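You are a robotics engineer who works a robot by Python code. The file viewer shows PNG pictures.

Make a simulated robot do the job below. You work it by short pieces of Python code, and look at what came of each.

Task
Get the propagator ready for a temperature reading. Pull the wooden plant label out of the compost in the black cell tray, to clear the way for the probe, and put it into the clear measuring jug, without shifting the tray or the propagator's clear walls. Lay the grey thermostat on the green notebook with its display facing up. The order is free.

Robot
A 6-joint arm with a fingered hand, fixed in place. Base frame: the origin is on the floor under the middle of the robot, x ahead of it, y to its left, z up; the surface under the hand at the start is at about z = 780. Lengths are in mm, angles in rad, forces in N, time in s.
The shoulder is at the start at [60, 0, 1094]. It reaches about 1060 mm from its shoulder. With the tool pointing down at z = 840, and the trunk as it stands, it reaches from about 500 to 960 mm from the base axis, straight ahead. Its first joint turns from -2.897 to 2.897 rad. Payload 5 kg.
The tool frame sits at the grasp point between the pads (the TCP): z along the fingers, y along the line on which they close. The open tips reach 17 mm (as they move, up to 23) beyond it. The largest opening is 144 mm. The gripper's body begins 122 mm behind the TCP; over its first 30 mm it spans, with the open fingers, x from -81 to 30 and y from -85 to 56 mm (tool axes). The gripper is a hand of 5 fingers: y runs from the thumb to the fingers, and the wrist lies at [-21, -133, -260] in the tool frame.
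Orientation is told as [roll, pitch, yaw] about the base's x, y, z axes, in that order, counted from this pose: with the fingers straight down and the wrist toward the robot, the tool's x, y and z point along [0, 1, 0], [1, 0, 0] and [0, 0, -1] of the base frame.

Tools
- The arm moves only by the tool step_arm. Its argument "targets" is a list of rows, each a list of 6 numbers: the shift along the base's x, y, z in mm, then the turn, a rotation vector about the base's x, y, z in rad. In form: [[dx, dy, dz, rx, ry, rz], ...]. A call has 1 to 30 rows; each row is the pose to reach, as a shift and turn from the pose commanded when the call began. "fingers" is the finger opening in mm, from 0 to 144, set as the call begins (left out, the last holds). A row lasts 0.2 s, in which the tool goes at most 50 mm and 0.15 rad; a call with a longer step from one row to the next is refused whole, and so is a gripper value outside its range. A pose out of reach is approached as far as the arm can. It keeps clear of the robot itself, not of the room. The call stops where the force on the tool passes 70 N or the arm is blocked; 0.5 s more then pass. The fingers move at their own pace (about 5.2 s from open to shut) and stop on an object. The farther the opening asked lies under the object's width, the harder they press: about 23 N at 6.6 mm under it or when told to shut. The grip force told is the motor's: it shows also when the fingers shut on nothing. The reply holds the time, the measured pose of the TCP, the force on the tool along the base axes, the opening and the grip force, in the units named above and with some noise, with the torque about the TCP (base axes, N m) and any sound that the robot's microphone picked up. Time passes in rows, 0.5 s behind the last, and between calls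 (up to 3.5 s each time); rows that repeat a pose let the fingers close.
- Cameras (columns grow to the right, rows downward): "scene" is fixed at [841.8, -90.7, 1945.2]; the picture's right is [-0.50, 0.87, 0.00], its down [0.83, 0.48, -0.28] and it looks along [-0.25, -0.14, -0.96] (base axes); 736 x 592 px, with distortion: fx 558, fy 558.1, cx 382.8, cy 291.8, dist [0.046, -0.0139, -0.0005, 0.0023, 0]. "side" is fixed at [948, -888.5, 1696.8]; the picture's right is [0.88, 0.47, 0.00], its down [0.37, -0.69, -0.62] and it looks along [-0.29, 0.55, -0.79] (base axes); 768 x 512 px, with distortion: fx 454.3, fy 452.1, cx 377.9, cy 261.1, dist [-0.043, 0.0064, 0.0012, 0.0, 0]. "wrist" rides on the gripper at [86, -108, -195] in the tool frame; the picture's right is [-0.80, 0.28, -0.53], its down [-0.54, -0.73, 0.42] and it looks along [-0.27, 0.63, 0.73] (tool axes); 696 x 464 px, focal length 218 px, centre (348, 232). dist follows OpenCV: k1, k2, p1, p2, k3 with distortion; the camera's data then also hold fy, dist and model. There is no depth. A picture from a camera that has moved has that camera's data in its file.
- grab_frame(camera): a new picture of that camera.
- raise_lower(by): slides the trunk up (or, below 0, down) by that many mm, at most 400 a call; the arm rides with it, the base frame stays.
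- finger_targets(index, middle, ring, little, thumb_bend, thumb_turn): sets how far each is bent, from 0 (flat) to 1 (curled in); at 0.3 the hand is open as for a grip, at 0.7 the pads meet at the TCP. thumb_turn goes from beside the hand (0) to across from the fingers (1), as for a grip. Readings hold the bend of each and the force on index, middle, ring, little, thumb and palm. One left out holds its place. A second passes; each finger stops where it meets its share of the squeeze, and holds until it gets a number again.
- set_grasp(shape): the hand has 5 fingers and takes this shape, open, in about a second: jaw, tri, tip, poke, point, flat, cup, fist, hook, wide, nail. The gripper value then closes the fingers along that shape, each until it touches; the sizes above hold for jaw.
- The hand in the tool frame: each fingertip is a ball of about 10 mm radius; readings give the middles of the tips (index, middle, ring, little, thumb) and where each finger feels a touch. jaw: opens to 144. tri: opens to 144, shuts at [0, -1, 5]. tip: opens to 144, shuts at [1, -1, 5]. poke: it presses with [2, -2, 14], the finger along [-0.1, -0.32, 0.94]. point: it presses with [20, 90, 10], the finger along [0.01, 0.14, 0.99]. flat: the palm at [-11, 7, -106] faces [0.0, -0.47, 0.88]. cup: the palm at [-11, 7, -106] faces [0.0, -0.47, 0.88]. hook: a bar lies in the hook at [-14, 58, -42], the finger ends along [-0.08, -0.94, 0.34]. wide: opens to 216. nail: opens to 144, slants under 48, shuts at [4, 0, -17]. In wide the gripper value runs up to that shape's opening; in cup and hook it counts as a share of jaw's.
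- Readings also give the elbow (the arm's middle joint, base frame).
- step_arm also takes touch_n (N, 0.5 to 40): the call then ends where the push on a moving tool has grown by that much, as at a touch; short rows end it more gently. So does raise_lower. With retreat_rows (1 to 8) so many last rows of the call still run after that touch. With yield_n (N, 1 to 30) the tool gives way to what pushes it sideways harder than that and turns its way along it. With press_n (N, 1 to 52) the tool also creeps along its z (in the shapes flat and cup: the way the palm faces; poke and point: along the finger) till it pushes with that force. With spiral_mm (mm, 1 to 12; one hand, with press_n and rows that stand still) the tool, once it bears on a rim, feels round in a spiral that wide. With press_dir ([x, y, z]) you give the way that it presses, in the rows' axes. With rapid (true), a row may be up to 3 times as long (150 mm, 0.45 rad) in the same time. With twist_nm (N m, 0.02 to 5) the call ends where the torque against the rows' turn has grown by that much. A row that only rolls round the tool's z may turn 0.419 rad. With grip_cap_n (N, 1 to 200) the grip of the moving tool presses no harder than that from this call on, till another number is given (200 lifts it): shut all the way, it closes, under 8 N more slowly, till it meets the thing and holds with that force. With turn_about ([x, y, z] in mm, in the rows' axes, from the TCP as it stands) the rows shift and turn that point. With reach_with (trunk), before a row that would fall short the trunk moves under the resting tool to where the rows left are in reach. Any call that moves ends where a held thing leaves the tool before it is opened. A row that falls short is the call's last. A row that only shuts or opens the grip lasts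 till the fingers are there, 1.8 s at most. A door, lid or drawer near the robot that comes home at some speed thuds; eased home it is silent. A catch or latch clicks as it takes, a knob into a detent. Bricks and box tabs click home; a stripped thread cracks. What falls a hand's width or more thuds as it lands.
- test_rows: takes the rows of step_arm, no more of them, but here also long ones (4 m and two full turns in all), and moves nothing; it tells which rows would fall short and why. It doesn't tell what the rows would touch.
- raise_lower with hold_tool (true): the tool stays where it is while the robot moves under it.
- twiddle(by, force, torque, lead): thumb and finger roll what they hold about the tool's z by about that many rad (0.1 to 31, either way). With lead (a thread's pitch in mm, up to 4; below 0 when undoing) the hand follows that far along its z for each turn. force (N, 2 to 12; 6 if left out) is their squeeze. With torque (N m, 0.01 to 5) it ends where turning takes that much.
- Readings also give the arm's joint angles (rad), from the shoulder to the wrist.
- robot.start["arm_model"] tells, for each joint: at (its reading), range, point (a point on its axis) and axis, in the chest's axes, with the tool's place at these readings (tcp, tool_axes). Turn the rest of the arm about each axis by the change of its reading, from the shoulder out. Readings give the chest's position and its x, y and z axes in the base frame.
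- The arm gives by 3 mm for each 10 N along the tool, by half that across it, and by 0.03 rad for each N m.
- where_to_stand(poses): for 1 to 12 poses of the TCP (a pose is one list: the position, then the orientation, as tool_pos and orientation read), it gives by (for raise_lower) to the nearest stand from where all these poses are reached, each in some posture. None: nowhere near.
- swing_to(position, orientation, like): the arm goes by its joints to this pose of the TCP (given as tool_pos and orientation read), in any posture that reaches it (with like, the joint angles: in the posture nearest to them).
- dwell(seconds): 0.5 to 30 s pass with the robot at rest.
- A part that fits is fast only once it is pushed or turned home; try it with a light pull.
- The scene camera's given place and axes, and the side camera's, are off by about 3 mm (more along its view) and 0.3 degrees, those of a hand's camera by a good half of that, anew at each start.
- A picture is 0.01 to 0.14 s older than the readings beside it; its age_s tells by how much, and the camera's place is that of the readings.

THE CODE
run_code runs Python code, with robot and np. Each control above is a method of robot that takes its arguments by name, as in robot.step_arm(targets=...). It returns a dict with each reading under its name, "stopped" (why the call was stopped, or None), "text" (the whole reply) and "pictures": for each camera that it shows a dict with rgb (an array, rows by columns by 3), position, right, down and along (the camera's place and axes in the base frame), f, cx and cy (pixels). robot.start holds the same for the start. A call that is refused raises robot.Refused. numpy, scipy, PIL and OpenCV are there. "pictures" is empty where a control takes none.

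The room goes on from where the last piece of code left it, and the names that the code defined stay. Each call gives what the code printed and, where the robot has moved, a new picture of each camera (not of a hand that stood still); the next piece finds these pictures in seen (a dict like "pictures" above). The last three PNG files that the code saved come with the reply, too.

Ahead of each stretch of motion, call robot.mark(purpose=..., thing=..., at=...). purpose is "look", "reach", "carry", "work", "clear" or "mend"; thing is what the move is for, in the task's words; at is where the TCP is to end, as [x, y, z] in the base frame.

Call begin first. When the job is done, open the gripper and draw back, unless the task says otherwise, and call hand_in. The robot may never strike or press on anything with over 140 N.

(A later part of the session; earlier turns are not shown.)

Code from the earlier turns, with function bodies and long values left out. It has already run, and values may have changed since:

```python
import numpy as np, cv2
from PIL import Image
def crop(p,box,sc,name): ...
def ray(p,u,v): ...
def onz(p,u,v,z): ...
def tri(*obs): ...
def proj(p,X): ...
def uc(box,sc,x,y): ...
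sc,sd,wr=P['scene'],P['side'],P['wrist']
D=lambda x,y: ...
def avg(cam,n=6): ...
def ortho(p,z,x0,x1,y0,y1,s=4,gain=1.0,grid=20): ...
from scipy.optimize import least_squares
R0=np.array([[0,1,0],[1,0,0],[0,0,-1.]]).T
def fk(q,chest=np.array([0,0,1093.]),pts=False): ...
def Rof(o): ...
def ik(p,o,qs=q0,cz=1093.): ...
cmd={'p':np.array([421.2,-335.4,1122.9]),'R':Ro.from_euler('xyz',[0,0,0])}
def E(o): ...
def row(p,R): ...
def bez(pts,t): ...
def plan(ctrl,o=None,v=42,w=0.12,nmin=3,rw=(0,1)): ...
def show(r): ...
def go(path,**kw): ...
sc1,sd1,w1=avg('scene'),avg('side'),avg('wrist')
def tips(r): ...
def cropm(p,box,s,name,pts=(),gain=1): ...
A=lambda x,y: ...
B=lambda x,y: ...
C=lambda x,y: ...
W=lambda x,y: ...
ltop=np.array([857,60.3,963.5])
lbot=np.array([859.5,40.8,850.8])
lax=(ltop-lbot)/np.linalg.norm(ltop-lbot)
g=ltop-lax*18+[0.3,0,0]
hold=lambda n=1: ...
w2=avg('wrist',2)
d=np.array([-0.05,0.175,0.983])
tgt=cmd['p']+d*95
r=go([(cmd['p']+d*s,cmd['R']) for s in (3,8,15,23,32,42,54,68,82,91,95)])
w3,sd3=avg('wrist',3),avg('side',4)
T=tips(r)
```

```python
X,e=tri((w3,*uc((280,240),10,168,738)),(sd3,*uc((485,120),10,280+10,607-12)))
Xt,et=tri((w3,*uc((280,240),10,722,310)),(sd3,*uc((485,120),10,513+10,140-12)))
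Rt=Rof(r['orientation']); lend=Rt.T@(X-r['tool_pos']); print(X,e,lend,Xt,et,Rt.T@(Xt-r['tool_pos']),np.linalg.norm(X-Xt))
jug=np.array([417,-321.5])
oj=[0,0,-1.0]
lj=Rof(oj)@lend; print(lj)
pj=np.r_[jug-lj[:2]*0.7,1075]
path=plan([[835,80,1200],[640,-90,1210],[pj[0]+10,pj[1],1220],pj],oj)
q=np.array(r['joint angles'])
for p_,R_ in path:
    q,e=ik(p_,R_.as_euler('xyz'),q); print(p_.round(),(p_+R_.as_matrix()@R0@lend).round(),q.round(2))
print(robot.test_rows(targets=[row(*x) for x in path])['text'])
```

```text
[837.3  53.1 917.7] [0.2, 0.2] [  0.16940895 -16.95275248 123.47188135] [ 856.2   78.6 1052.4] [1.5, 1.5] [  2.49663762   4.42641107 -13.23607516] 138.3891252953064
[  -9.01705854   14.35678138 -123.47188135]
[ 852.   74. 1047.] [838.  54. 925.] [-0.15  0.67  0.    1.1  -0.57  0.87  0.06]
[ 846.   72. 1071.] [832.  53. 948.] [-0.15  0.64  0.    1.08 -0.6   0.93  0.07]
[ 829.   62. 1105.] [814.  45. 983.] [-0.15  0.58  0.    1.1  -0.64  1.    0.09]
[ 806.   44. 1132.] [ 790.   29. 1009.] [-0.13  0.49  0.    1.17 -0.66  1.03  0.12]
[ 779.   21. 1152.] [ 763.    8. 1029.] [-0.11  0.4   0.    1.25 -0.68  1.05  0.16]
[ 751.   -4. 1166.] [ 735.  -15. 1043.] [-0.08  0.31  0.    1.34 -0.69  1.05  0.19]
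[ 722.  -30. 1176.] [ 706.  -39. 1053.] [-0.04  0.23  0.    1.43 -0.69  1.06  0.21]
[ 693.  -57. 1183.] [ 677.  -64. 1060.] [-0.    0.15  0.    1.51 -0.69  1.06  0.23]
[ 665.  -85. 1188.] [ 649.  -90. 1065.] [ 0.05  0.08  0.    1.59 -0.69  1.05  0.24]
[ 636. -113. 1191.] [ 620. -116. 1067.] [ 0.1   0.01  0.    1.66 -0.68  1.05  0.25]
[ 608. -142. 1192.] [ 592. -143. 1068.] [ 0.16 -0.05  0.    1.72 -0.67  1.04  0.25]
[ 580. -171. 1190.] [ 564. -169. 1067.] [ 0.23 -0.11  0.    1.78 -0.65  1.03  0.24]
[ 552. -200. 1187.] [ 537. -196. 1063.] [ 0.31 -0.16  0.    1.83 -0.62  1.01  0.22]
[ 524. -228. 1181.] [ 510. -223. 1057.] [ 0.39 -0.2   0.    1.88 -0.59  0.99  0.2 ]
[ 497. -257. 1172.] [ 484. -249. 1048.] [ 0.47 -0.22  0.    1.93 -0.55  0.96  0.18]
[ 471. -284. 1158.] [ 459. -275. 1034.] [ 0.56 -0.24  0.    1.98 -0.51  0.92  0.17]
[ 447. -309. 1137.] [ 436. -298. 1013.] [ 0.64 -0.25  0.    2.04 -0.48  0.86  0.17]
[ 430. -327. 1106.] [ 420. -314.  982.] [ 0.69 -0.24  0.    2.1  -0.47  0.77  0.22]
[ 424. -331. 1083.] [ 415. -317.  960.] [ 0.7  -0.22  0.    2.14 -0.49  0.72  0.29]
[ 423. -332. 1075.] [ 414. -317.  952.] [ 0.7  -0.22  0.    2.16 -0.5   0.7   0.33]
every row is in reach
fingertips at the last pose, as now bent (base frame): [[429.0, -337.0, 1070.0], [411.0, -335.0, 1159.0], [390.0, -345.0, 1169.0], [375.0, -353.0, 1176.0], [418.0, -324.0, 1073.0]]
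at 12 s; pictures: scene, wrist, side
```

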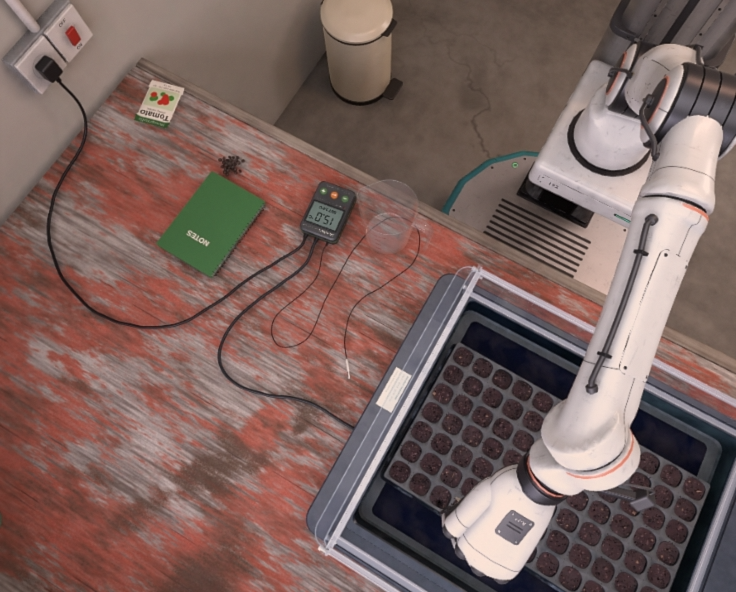

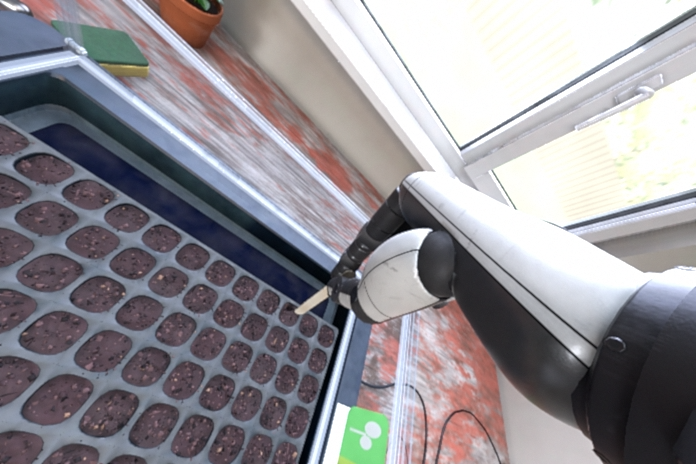

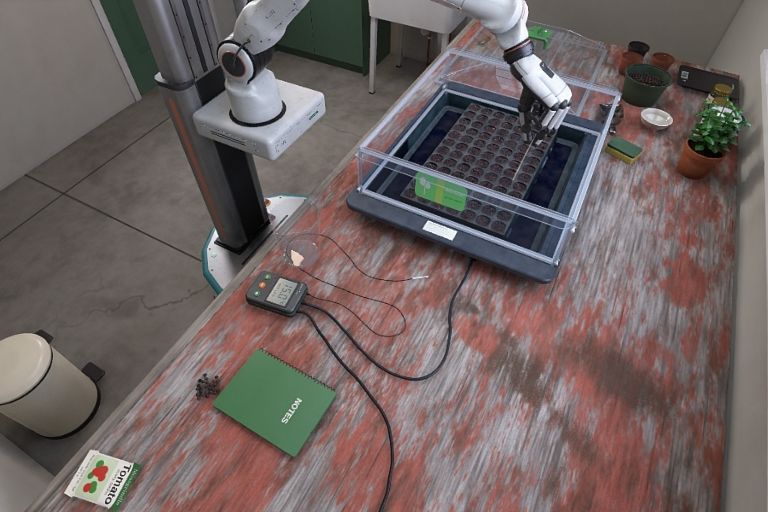

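```python
robot.mark(purpose='carry',thing='wooden plant label',at=[float(pj[0]),float(pj[1]),914.])
pj[2]=1065
r=go(plan([[835,80,1185],[640,-90,1190],[pj[0]+10,pj[1],1195],pj],oj))
w4,sd4,sc4=avg('wrist',5),avg('side',5),avg('scene',3)
le=np.array(r['tool_pos'])+Rof(r['orientation'])@lend
th=np.linspace(0,2*np.pi,24,endpoint=False)
ring=lambda c,rad,z:[[c[0]+rad*np.cos(t),c[1]+rad*np.sin(t),z] for t in th]
pts=ring(jug,59,913)+ring(jug,46,780)+[le,[416,-393,913]]
cropm(w4,(240,220,390,370),6,'a.png',pts)
cropm(sd4,(240,130,360,280),7,'b.png',pts,1.3)
```

```text
stopped None
time_s 16.8
tool_pos [423.2, -333.8, 1066.6]
orientation [-0.005, 0.001, -0.995]
wrist_force [-0.1, 0.6, 0.6]
wrist_torque [0.0, 0.04, 0.01]
width 0.0
gripper_force 14.9
finger forces [13.4, 0.0, 0.0, 0.0, 13.3, 0.1]
fingertips [[1.9, 6.7, 5.6], [-12.0, -3.7, -83.7], [-34.8, -6.3, -93.6], [-52.1, -7.6, -99.7], [0.3, -8.4, 3.3]]
joint angles [0.703, -0.209, 0.0, 2.173, -0.501, 0.67, 0.337]
touch: [[1.0, 1.3, 5.4], -, -, -, [0.6, -1.3, 4.6]]
at 17 s; pictures: scene, wrist, side, a.png, b.png
```

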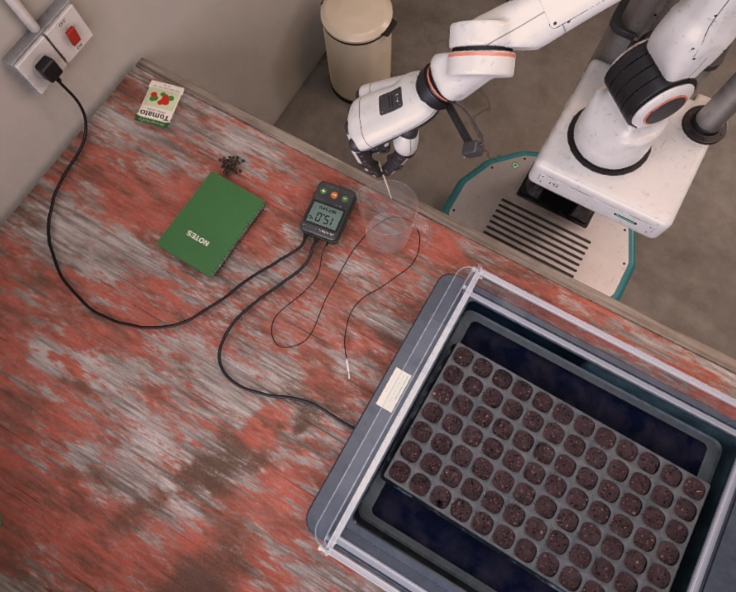

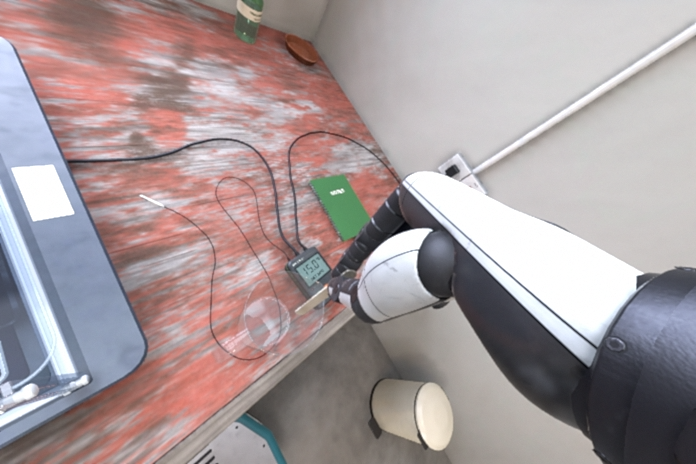

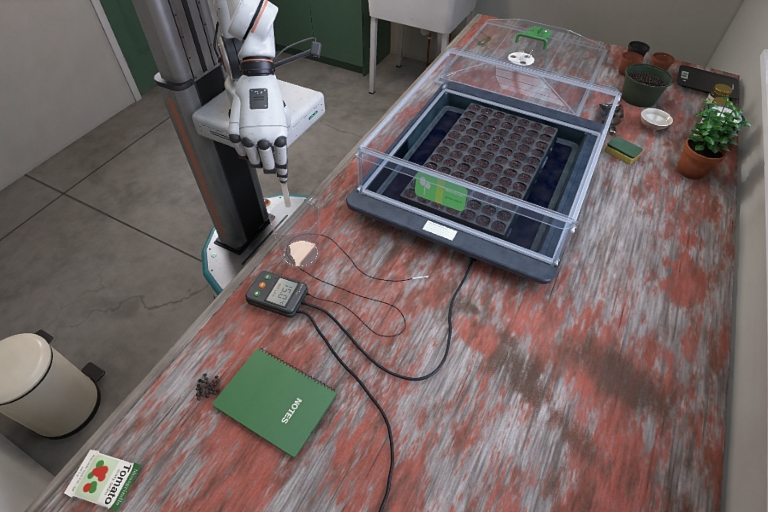

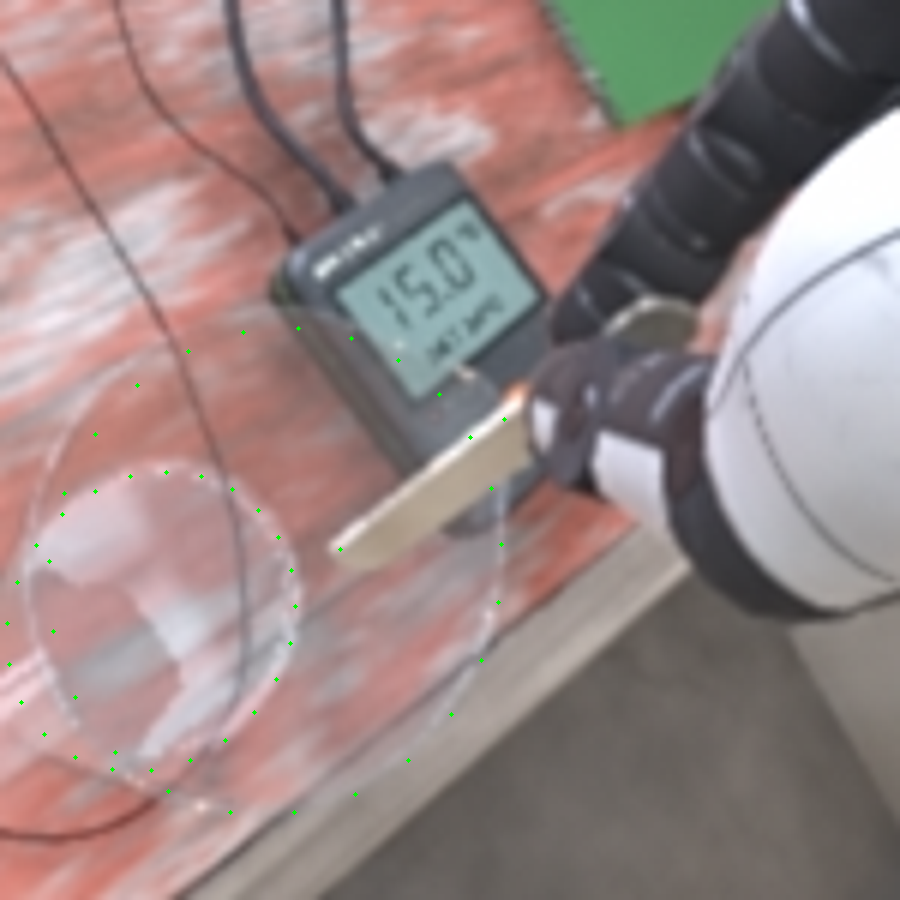

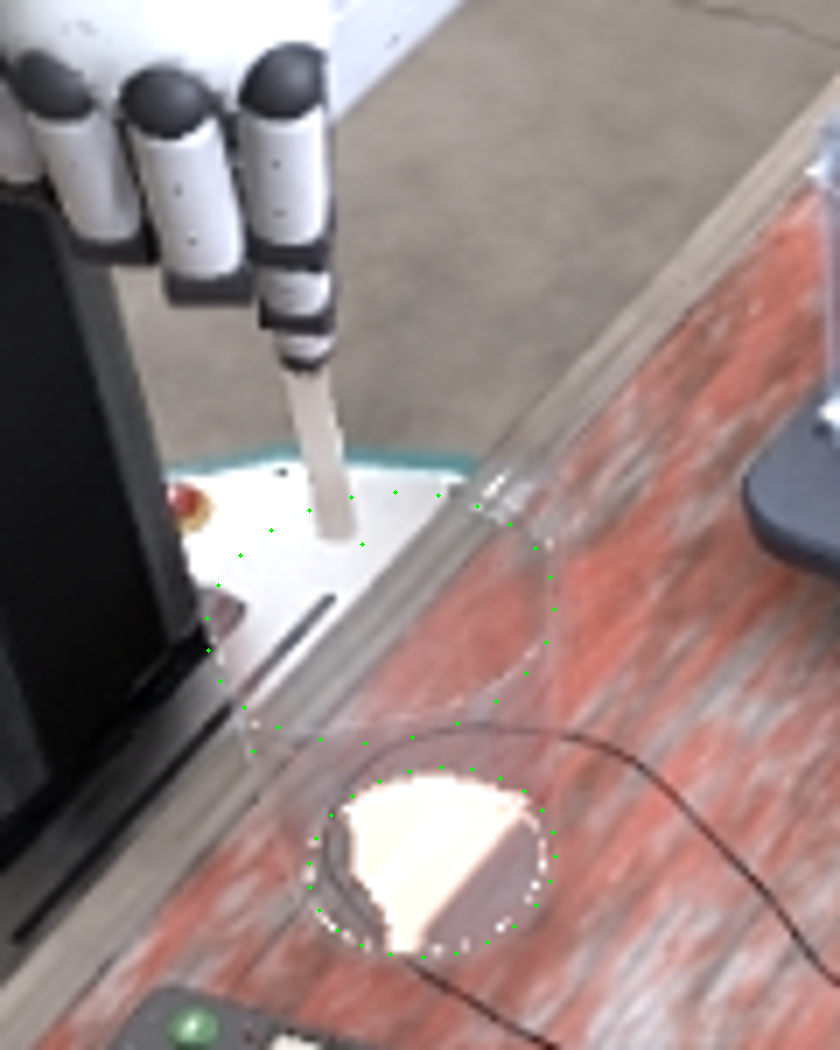

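```python
W=lambda x,y:(w4,*uc((240,220),6,x,y)); Bs=lambda x,y:(sd4,*uc((240,130),7,x,y))
cropm(sc4,(355,150,425,220),12,'a.png',[le],1.3)
A=lambda x,y:(sc,*uc((280,160),6,x,y)); B=lambda x,y:(sd,*uc((225,180),6,x,y))
print('label end',tri(W(343,561),Bs(338,541)),le)
sp=proj(sc1,[416,-393,913])[0]
print('spout',tri((sc1,*sp),W(476,378),Bs(250,735)),tri((sc1,*sp),W(476,378)))
print('disp',tri(A(205,245),W(546,299)),tri(A(383,307),W(417,402)),tri(A(333,427),W(335,294)),tri(A(150,362),W(467,198)))
print('nb corner',tri((sc,*uc((140,140),6,753,372)),W(620,130)))
rimpx=[(265,308),(180,345),(110,385),(60,450),(30,540),(35,640),(95,720),(200,805),(400,765),(465,685),(502,540)]
for z in (910,915,920,925):
    Q=np.array([onz(*W(*q_),z) for q_ in rimpx[:5]+rimpx[7:]])
    s=least_squares(lambda c:np.linalg.norm(Q[:,:2]-c[:2],axis=1)-c[2],[417,-321,59]); print(z,s.x.round(1),s.fun.round(1))
Image.fromarray(np.hstack([ortho(p,780,560,900,-700,-200,1.6,g,50) for p,g in ((sc1,1.3),(w4,1))])).save('b.png')
```

```text
label end (array([ 408.2, -321. ,  942.5]), [3.0, 3.0]) [ 413.52622942 -319.72108149  943.14582949]
spout (array([ 423. , -390.6,  922.3]), [3.0, 8.7, 6.4]) (array([ 428.7, -382.4,  936.6]), [4.4, 4.4])
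disp (array([ 441.6, -497.4,  806.4]), [0.9, 0.9]) (array([ 432.4, -424.9,  809.5]), [0.5, 0.5]) (array([ 482.1, -416.7,  809.9]), [0.0, 0.0]) (array([ 492.8, -489.1,  807.3]), [0.1, 0.1])
nb corner (array([ 492.2, -598.7,  783.8]), [0.5, 0.5])
910 [ 419.6 -322.1   61.5] [ 1.4 -2.4 -0.   0.5  0.9 -0.6  0.4 -0.3  0.2]
915 [ 419.9 -320.3   60.7] [ 1.3 -2.3 -0.   0.5  0.8 -0.6  0.4 -0.3  0.2]
920 [ 420.1 -318.4   59.8] [ 1.3 -2.3 -0.   0.5  0.8 -0.6  0.4 -0.3  0.2]
925 [ 420.4 -316.6   58.9] [ 1.3 -2.3 -0.   0.5  0.8 -0.6  0.4 -0.3  0.2]
at 17 s; pictures: a.png, b.png
```

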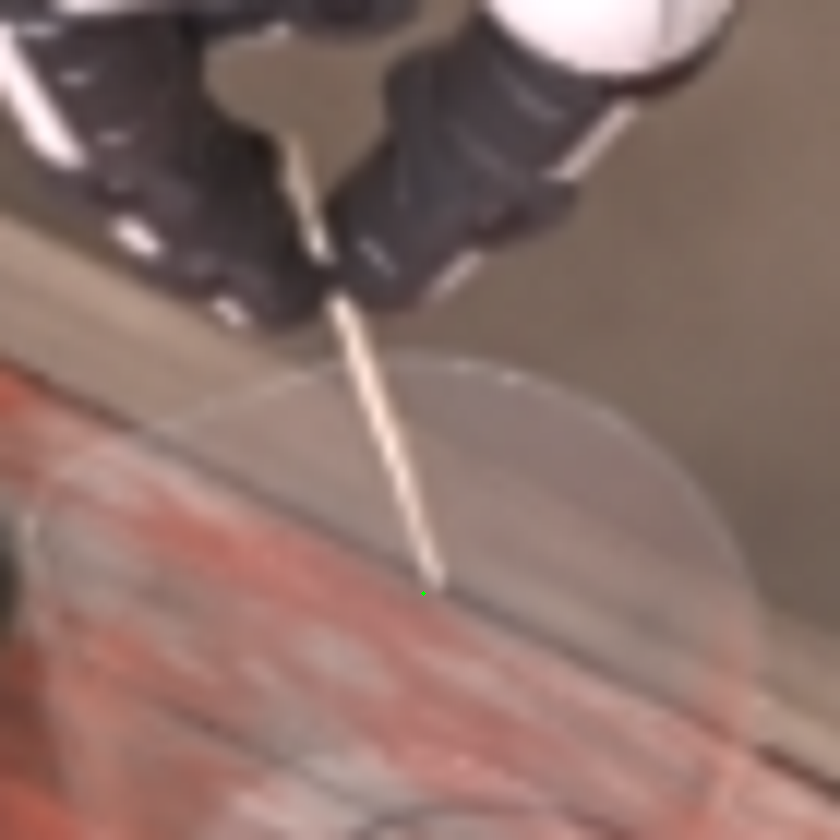

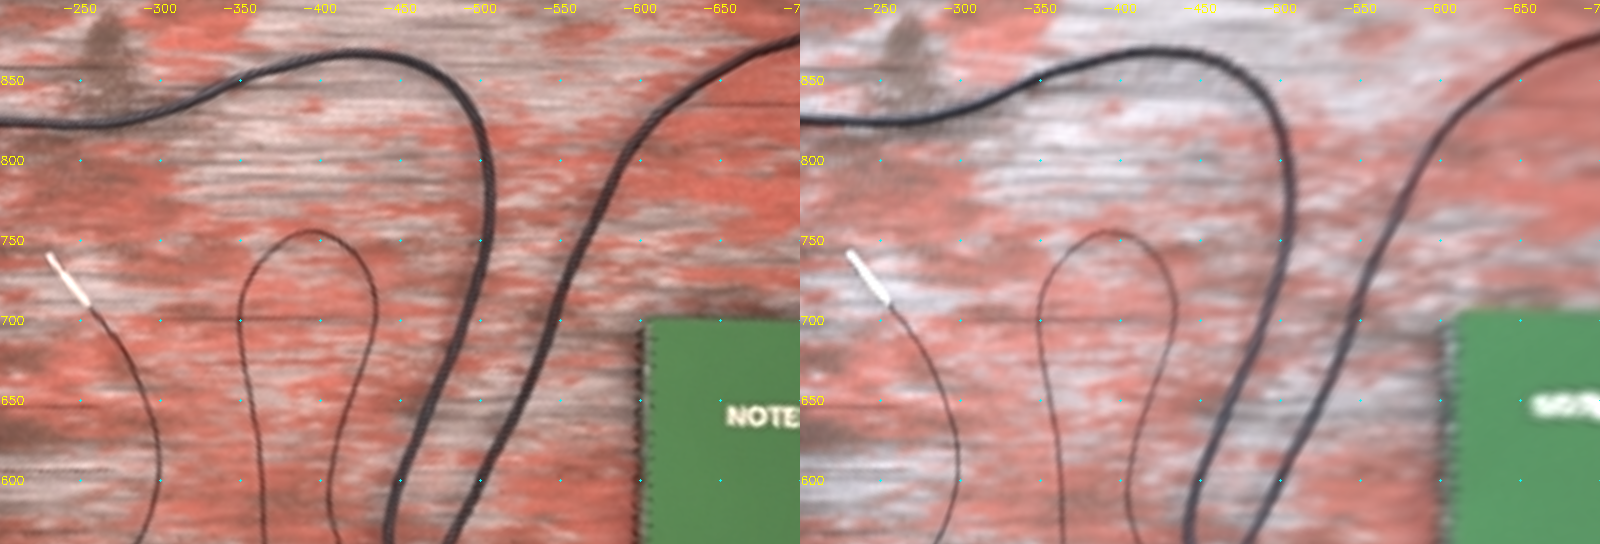

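```python
robot.mark(purpose='carry',thing='wooden plant label',at=[419,-322,911])
r=go(plan([[419,-322,911]],[0,0,-1.15],v=26))
w5,sd5,sc5=avg('wrist',4),avg('side',4),avg('scene',4)
le=np.array(r['tool_pos'])+Rof(r['orientation'])@lend
cropm(w5,(240,200,420,380),5,'a.png',[le])
cropm(sd5,(240,170,360,290),7,'b.png',[le],1.3)
```

```text
stopped None
time_s 19.1
tool_pos [421.1, -321.3, 911.1]
orientation [0.005, 0.0, -1.146]
wrist_force [0.2, 0.4, 1.2]
wrist_torque [0.02, 0.01, -0.02]
width 0.0
gripper_force 15.0
finger forces [13.3, 0.0, 0.0, 0.0, 13.3, 0.0]
fingertips [[1.9, 6.7, 5.6], [-12.0, -3.7, -83.7], [-34.8, -6.3, -93.6], [-52.1, -7.6, -99.7], [0.3, -8.4, 3.3]]
joint angles [0.635, 0.019, 0.0, 2.375, -1.18, 0.391, 1.381]
touch: [[1.6, 0.8, 5.2], -, -, -, [0.4, -1.3, 5.7]]
at 19 s; pictures: scene, wrist, side, a.png, b.png
```

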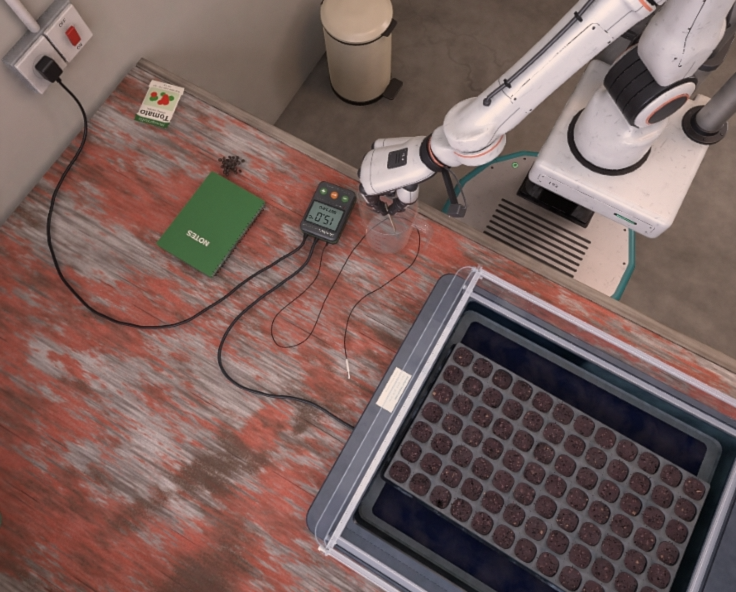

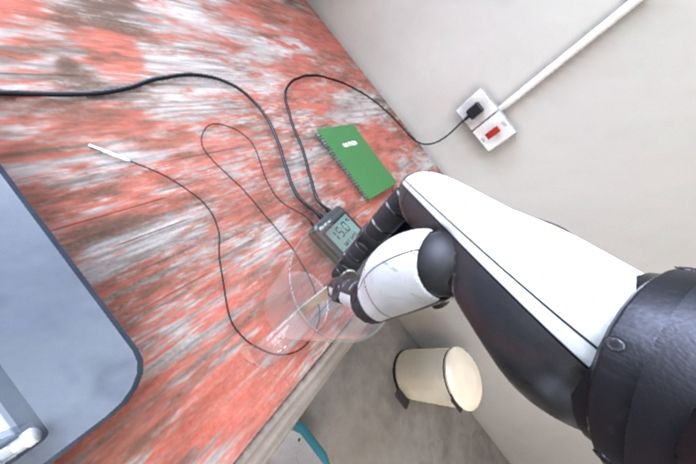

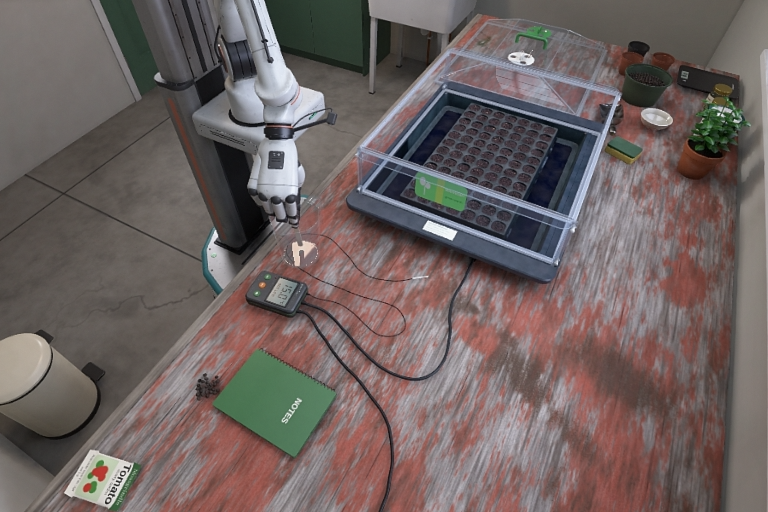

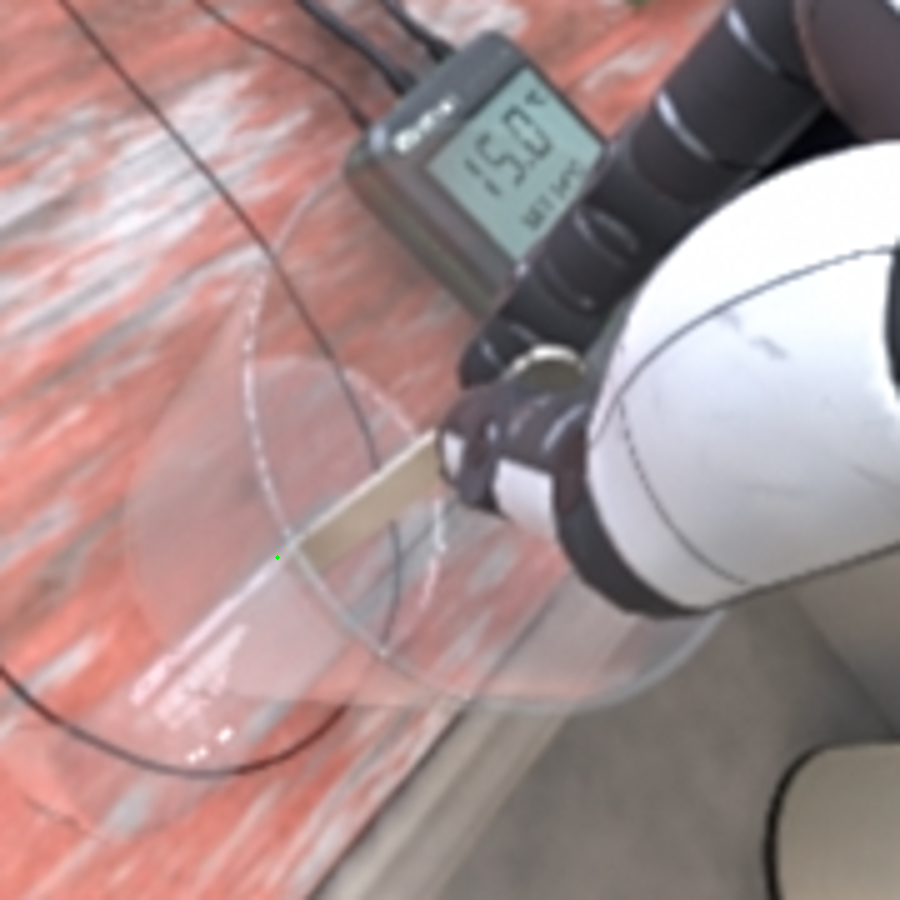

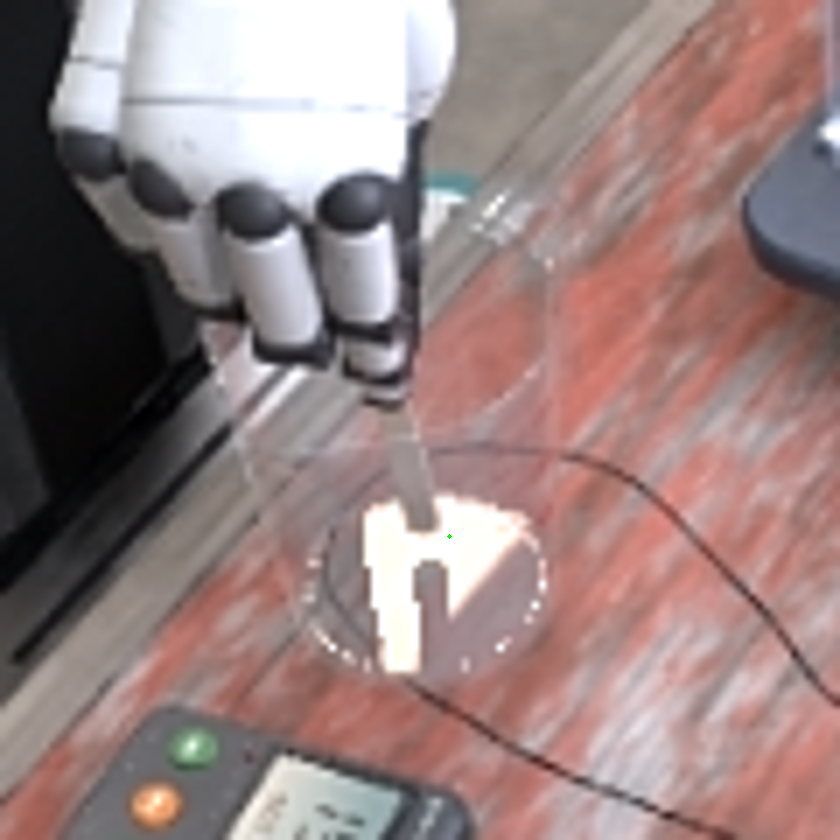

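```python
robot.mark(purpose='clear',thing='wooden plant label',at=[419,-322,911])
r=go(hold(1),fingers=26)
p=robot.grab_frame(camera='wrist')['pictures']['wrist']; cropm(p,(240,200,420,380),4,'a.png')
if max(r['finger forces'])<1:
    yawT=-np.pi/2+np.radians(7.3)
    robot.mark(purpose='reach',thing='grey thermostat',at=[467,-465,970])
    r=go(plan([[419,-322,1000],[435,-370,1000],[467,-465,970]],[0,0,yawT],v=30,rw=(0.25,1)))
```

```text
stopped None
time_s 20.8
tool_pos [421.3, -321.5, 911.4]
orientation [0.005, 0.0, -1.146]
wrist_force [-0.1, -0.3, 0.2]
wrist_torque [-0.03, 0.02, 0.01]
width 24.0
gripper_force 0.0
finger forces [0.0, 0.1, 0.0, 0.0, 0.1, 0.1]
fingertips [[0.2, 22.5, 6.4], [-12.1, -5.2, -68.0], [-35.0, -8.2, -80.8], [-52.1, -12.3, -87.6], [-0.1, -24.5, 5.0]]
joint angles [0.635, 0.019, 0.0, 2.375, -1.178, 0.391, 1.381]
mean force: [0.24, -0.23, 0.06]
stopped None
time_s 23.4
tool_pos [468.0, -463.5, 970.4]
orientation [0.0, 0.002, -1.443]
wrist_force [0.4, 0.9, -0.3]
wrist_torque [0.04, 0.02, -0.01]
width 27.4
gripper_force 0.2
finger forces [0.2, 0.0, 0.0, 0.1, 0.0, 0.0]
fingertips [[6.1, 22.6, 6.1], [-17.2, -4.9, -66.0], [-34.8, -9.3, -78.1], [-52.1, -12.3, -87.6], [-0.1, -24.5, 5.0]]
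joint angles [0.735, 0.272, 0.0, 1.88, -0.932, 0.709, 1.07]
at 23 s; pictures: scene, wrist, side, a.png
```

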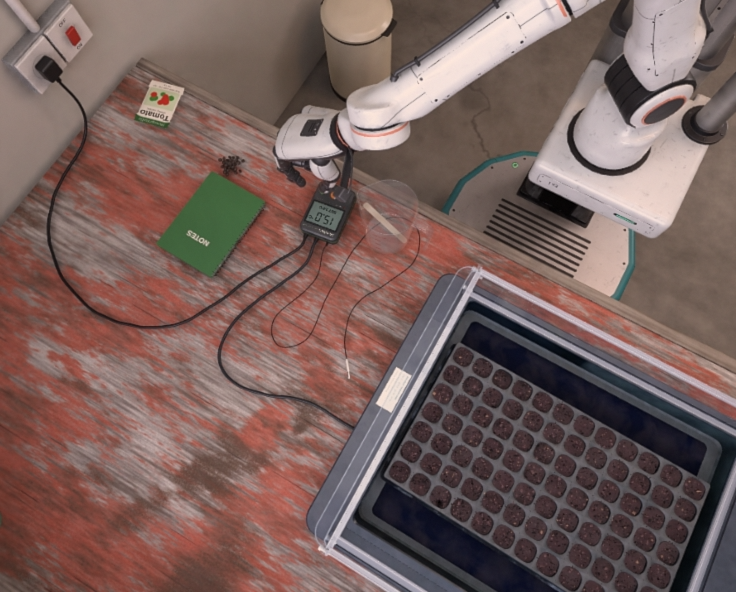

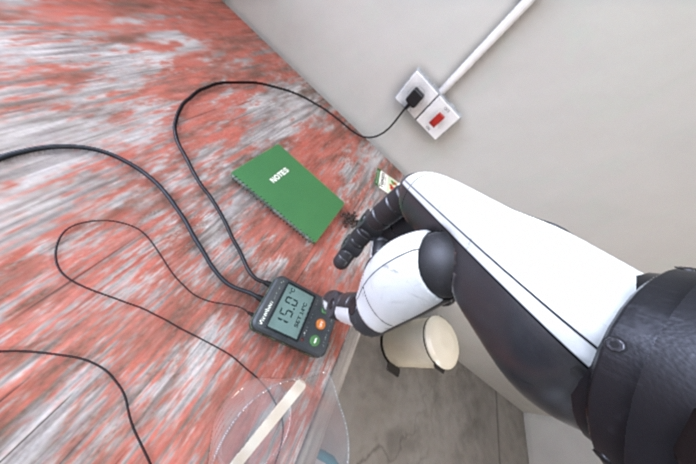

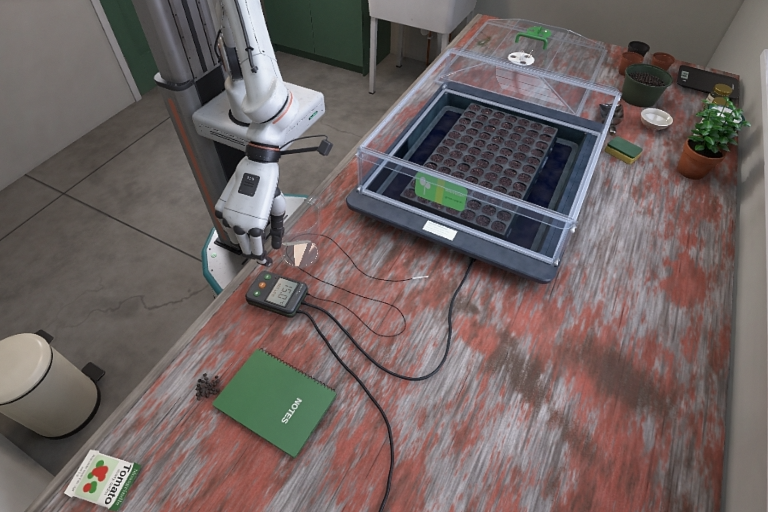

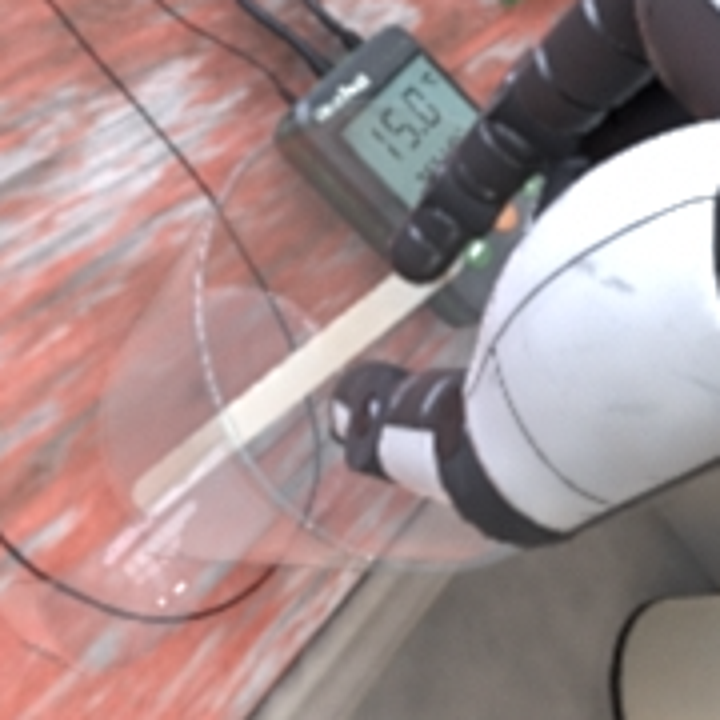

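```python
w6,sc6,sd6=avg('wrist',5),avg('scene',4),avg('side',4)
cropm(w6,(200,260,370,464),5,'a.png')
r=robot.set_grasp(shape='tri'); show(r)
w7,sc7,sd7=avg('wrist',3),avg('scene',3),avg('side',3)
Image.fromarray(np.hstack([ortho(w6,808,360,530,-530,-390,4,1.1),ortho(w6,916,360,530,-430,-290,4,1.1)])).save('b.png')
T=tips(r)
cropm(sd7,(200,140,340,300),6,'c.png',T,1.2)
```

```text
stopped None
time_s 24.3
tool_pos [468.1, -463.5, 970.3]
orientation [0.0, 0.001, -1.443]
wrist_force [-0.1, 0.3, -0.3]
wrist_torque [0.01, -0.02, -0.02]
width 130.4
gripper_force 0.1
finger forces [0.1, 0.0, 0.1, 0.0, 0.1, 0.1]
fingertips [[17.5, 79.9, 4.9], [-19.2, 72.3, 5.1], [-34.8, -9.3, -78.1], [-52.1, -12.3, -87.6], [0.2, -81.5, 3.5]]
joint angles [0.735, 0.272, 0.0, 1.88, -0.934, 0.707, 1.07]
at 24 s; pictures: scene, wrist, side, a.png, b.png, c.png
```

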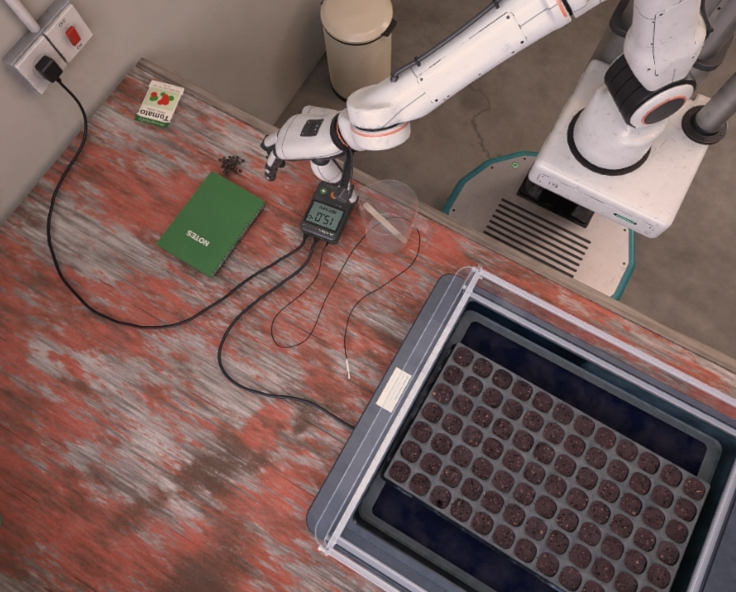

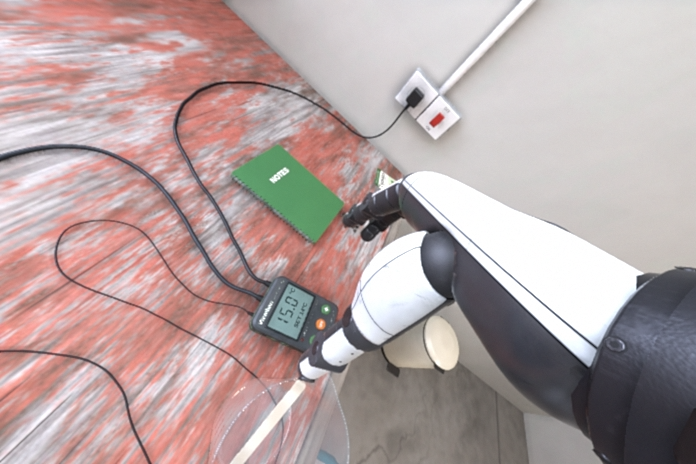

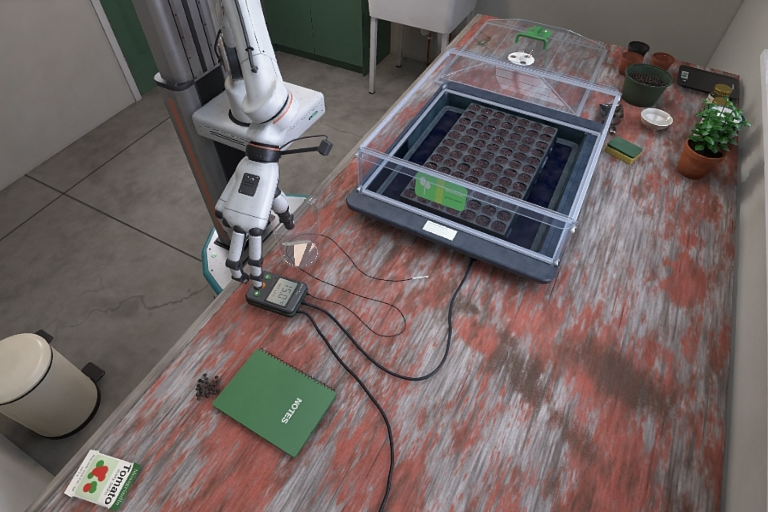

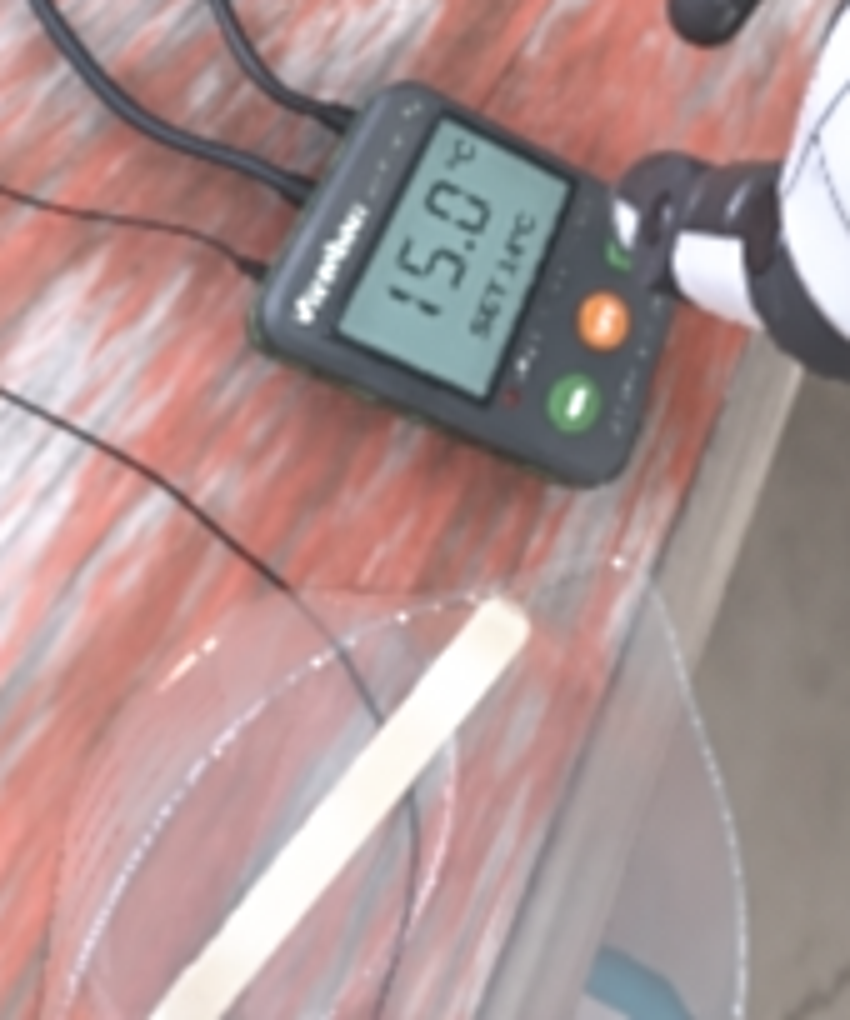

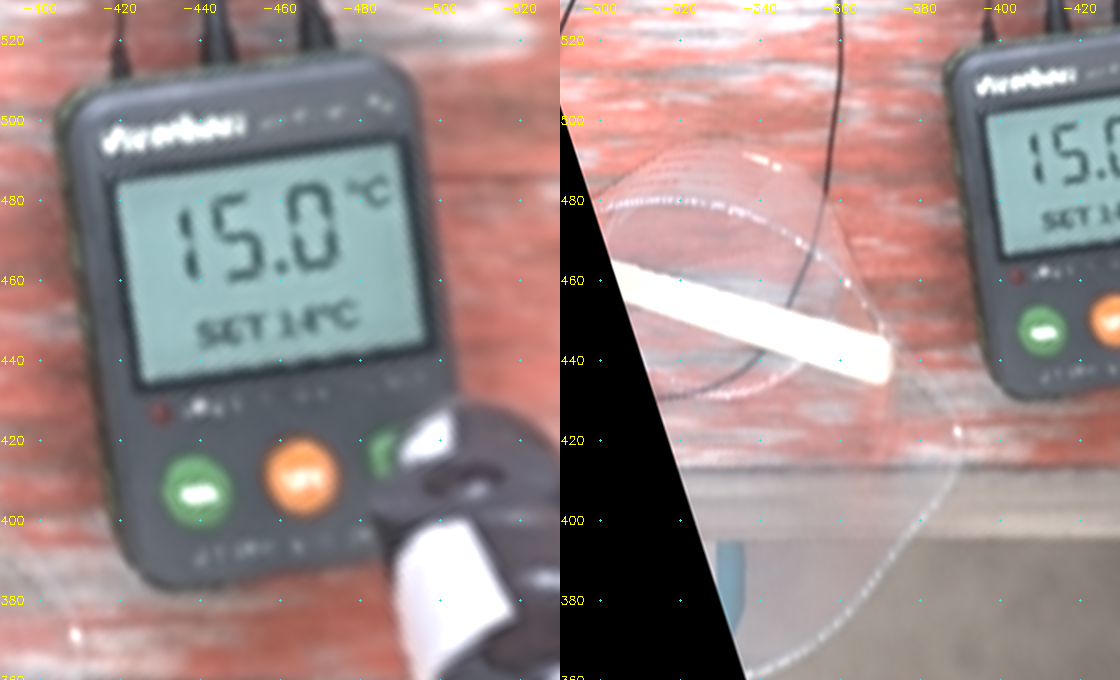

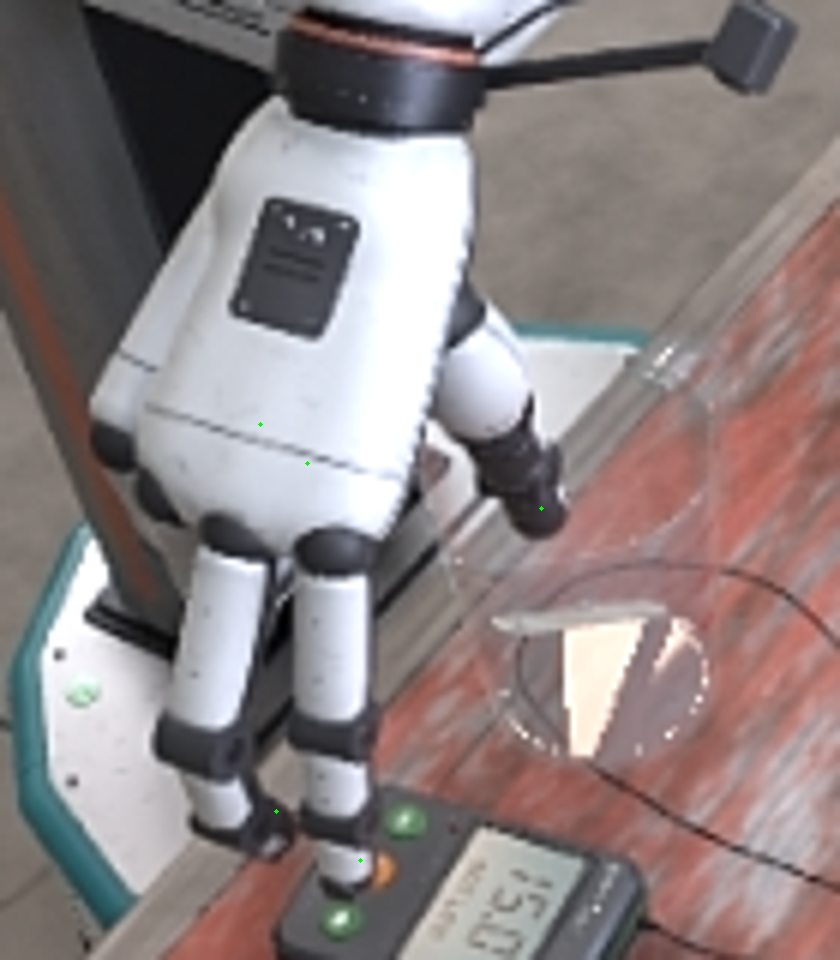

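```python
print('bulb',Rof(r['orientation']).T@(tri((w7,393,287),(sd7,*uc((200,140),6,483,380)))[0]-r['tool_pos']))
tc=np.array([450,-459.]); ax=np.array([np.cos(np.radians(7.3)),np.sin(np.radians(7.3))])
gp=np.r_[tc+ax*15,798.5]
robot.mark(purpose='reach',thing='grey thermostat',at=[float(x) for x in gp])
r=go(plan([[472,-476,925],[gp[0]+1,gp[1]-2,835]],[0,0,yawT],v=18),fingers=110)
w8,sc8=avg('wrist',3),avg('scene',3); T=tips(r); print(T)
cropm(w8,(240,180,480,464),4,'a.png',[[*T[i][:2],795] for i in (0,1,4)])
cropm(sc8,(280,120,430,260),6,'b.png',[],1.2)
```

```text
bulb [  14.99039249  -45.35994707 -101.35469074]
stopped None
time_s 27.2
tool_pos [466.9, -459.2, 835.2]
orientation [0.0, 0.001, -1.443]
wrist_force [0.0, -0.1, -0.2]
wrist_torque [0.01, 0.01, -0.01]
width 112.1
gripper_force 0.0
finger forces [0.0, 0.0, 0.0, 0.0, 0.0, 0.0]
fingertips [[13.4, 65.0, 5.9], [-11.7, 65.9, 5.3], [-34.8, -9.3, -78.1], [-52.1, -12.3, -87.6], [0.2, -66.6, 4.3]]
joint angles [0.731, 0.49, 0.0, 1.96, -1.311, 0.506, 1.621]
[[ 488.47413785 -521.95623783  829.23500296]
 [ 463.69360469 -526.04845679  829.83410266]
 [ 431.20846948 -454.48852429  913.30926095]
 [ 413.66841296 -453.72727623  922.8122562 ]
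 [ 458.60973841 -393.11339088  830.96660214]]
at 27 s; pictures: scene, wrist, side, a.png, b.png
```

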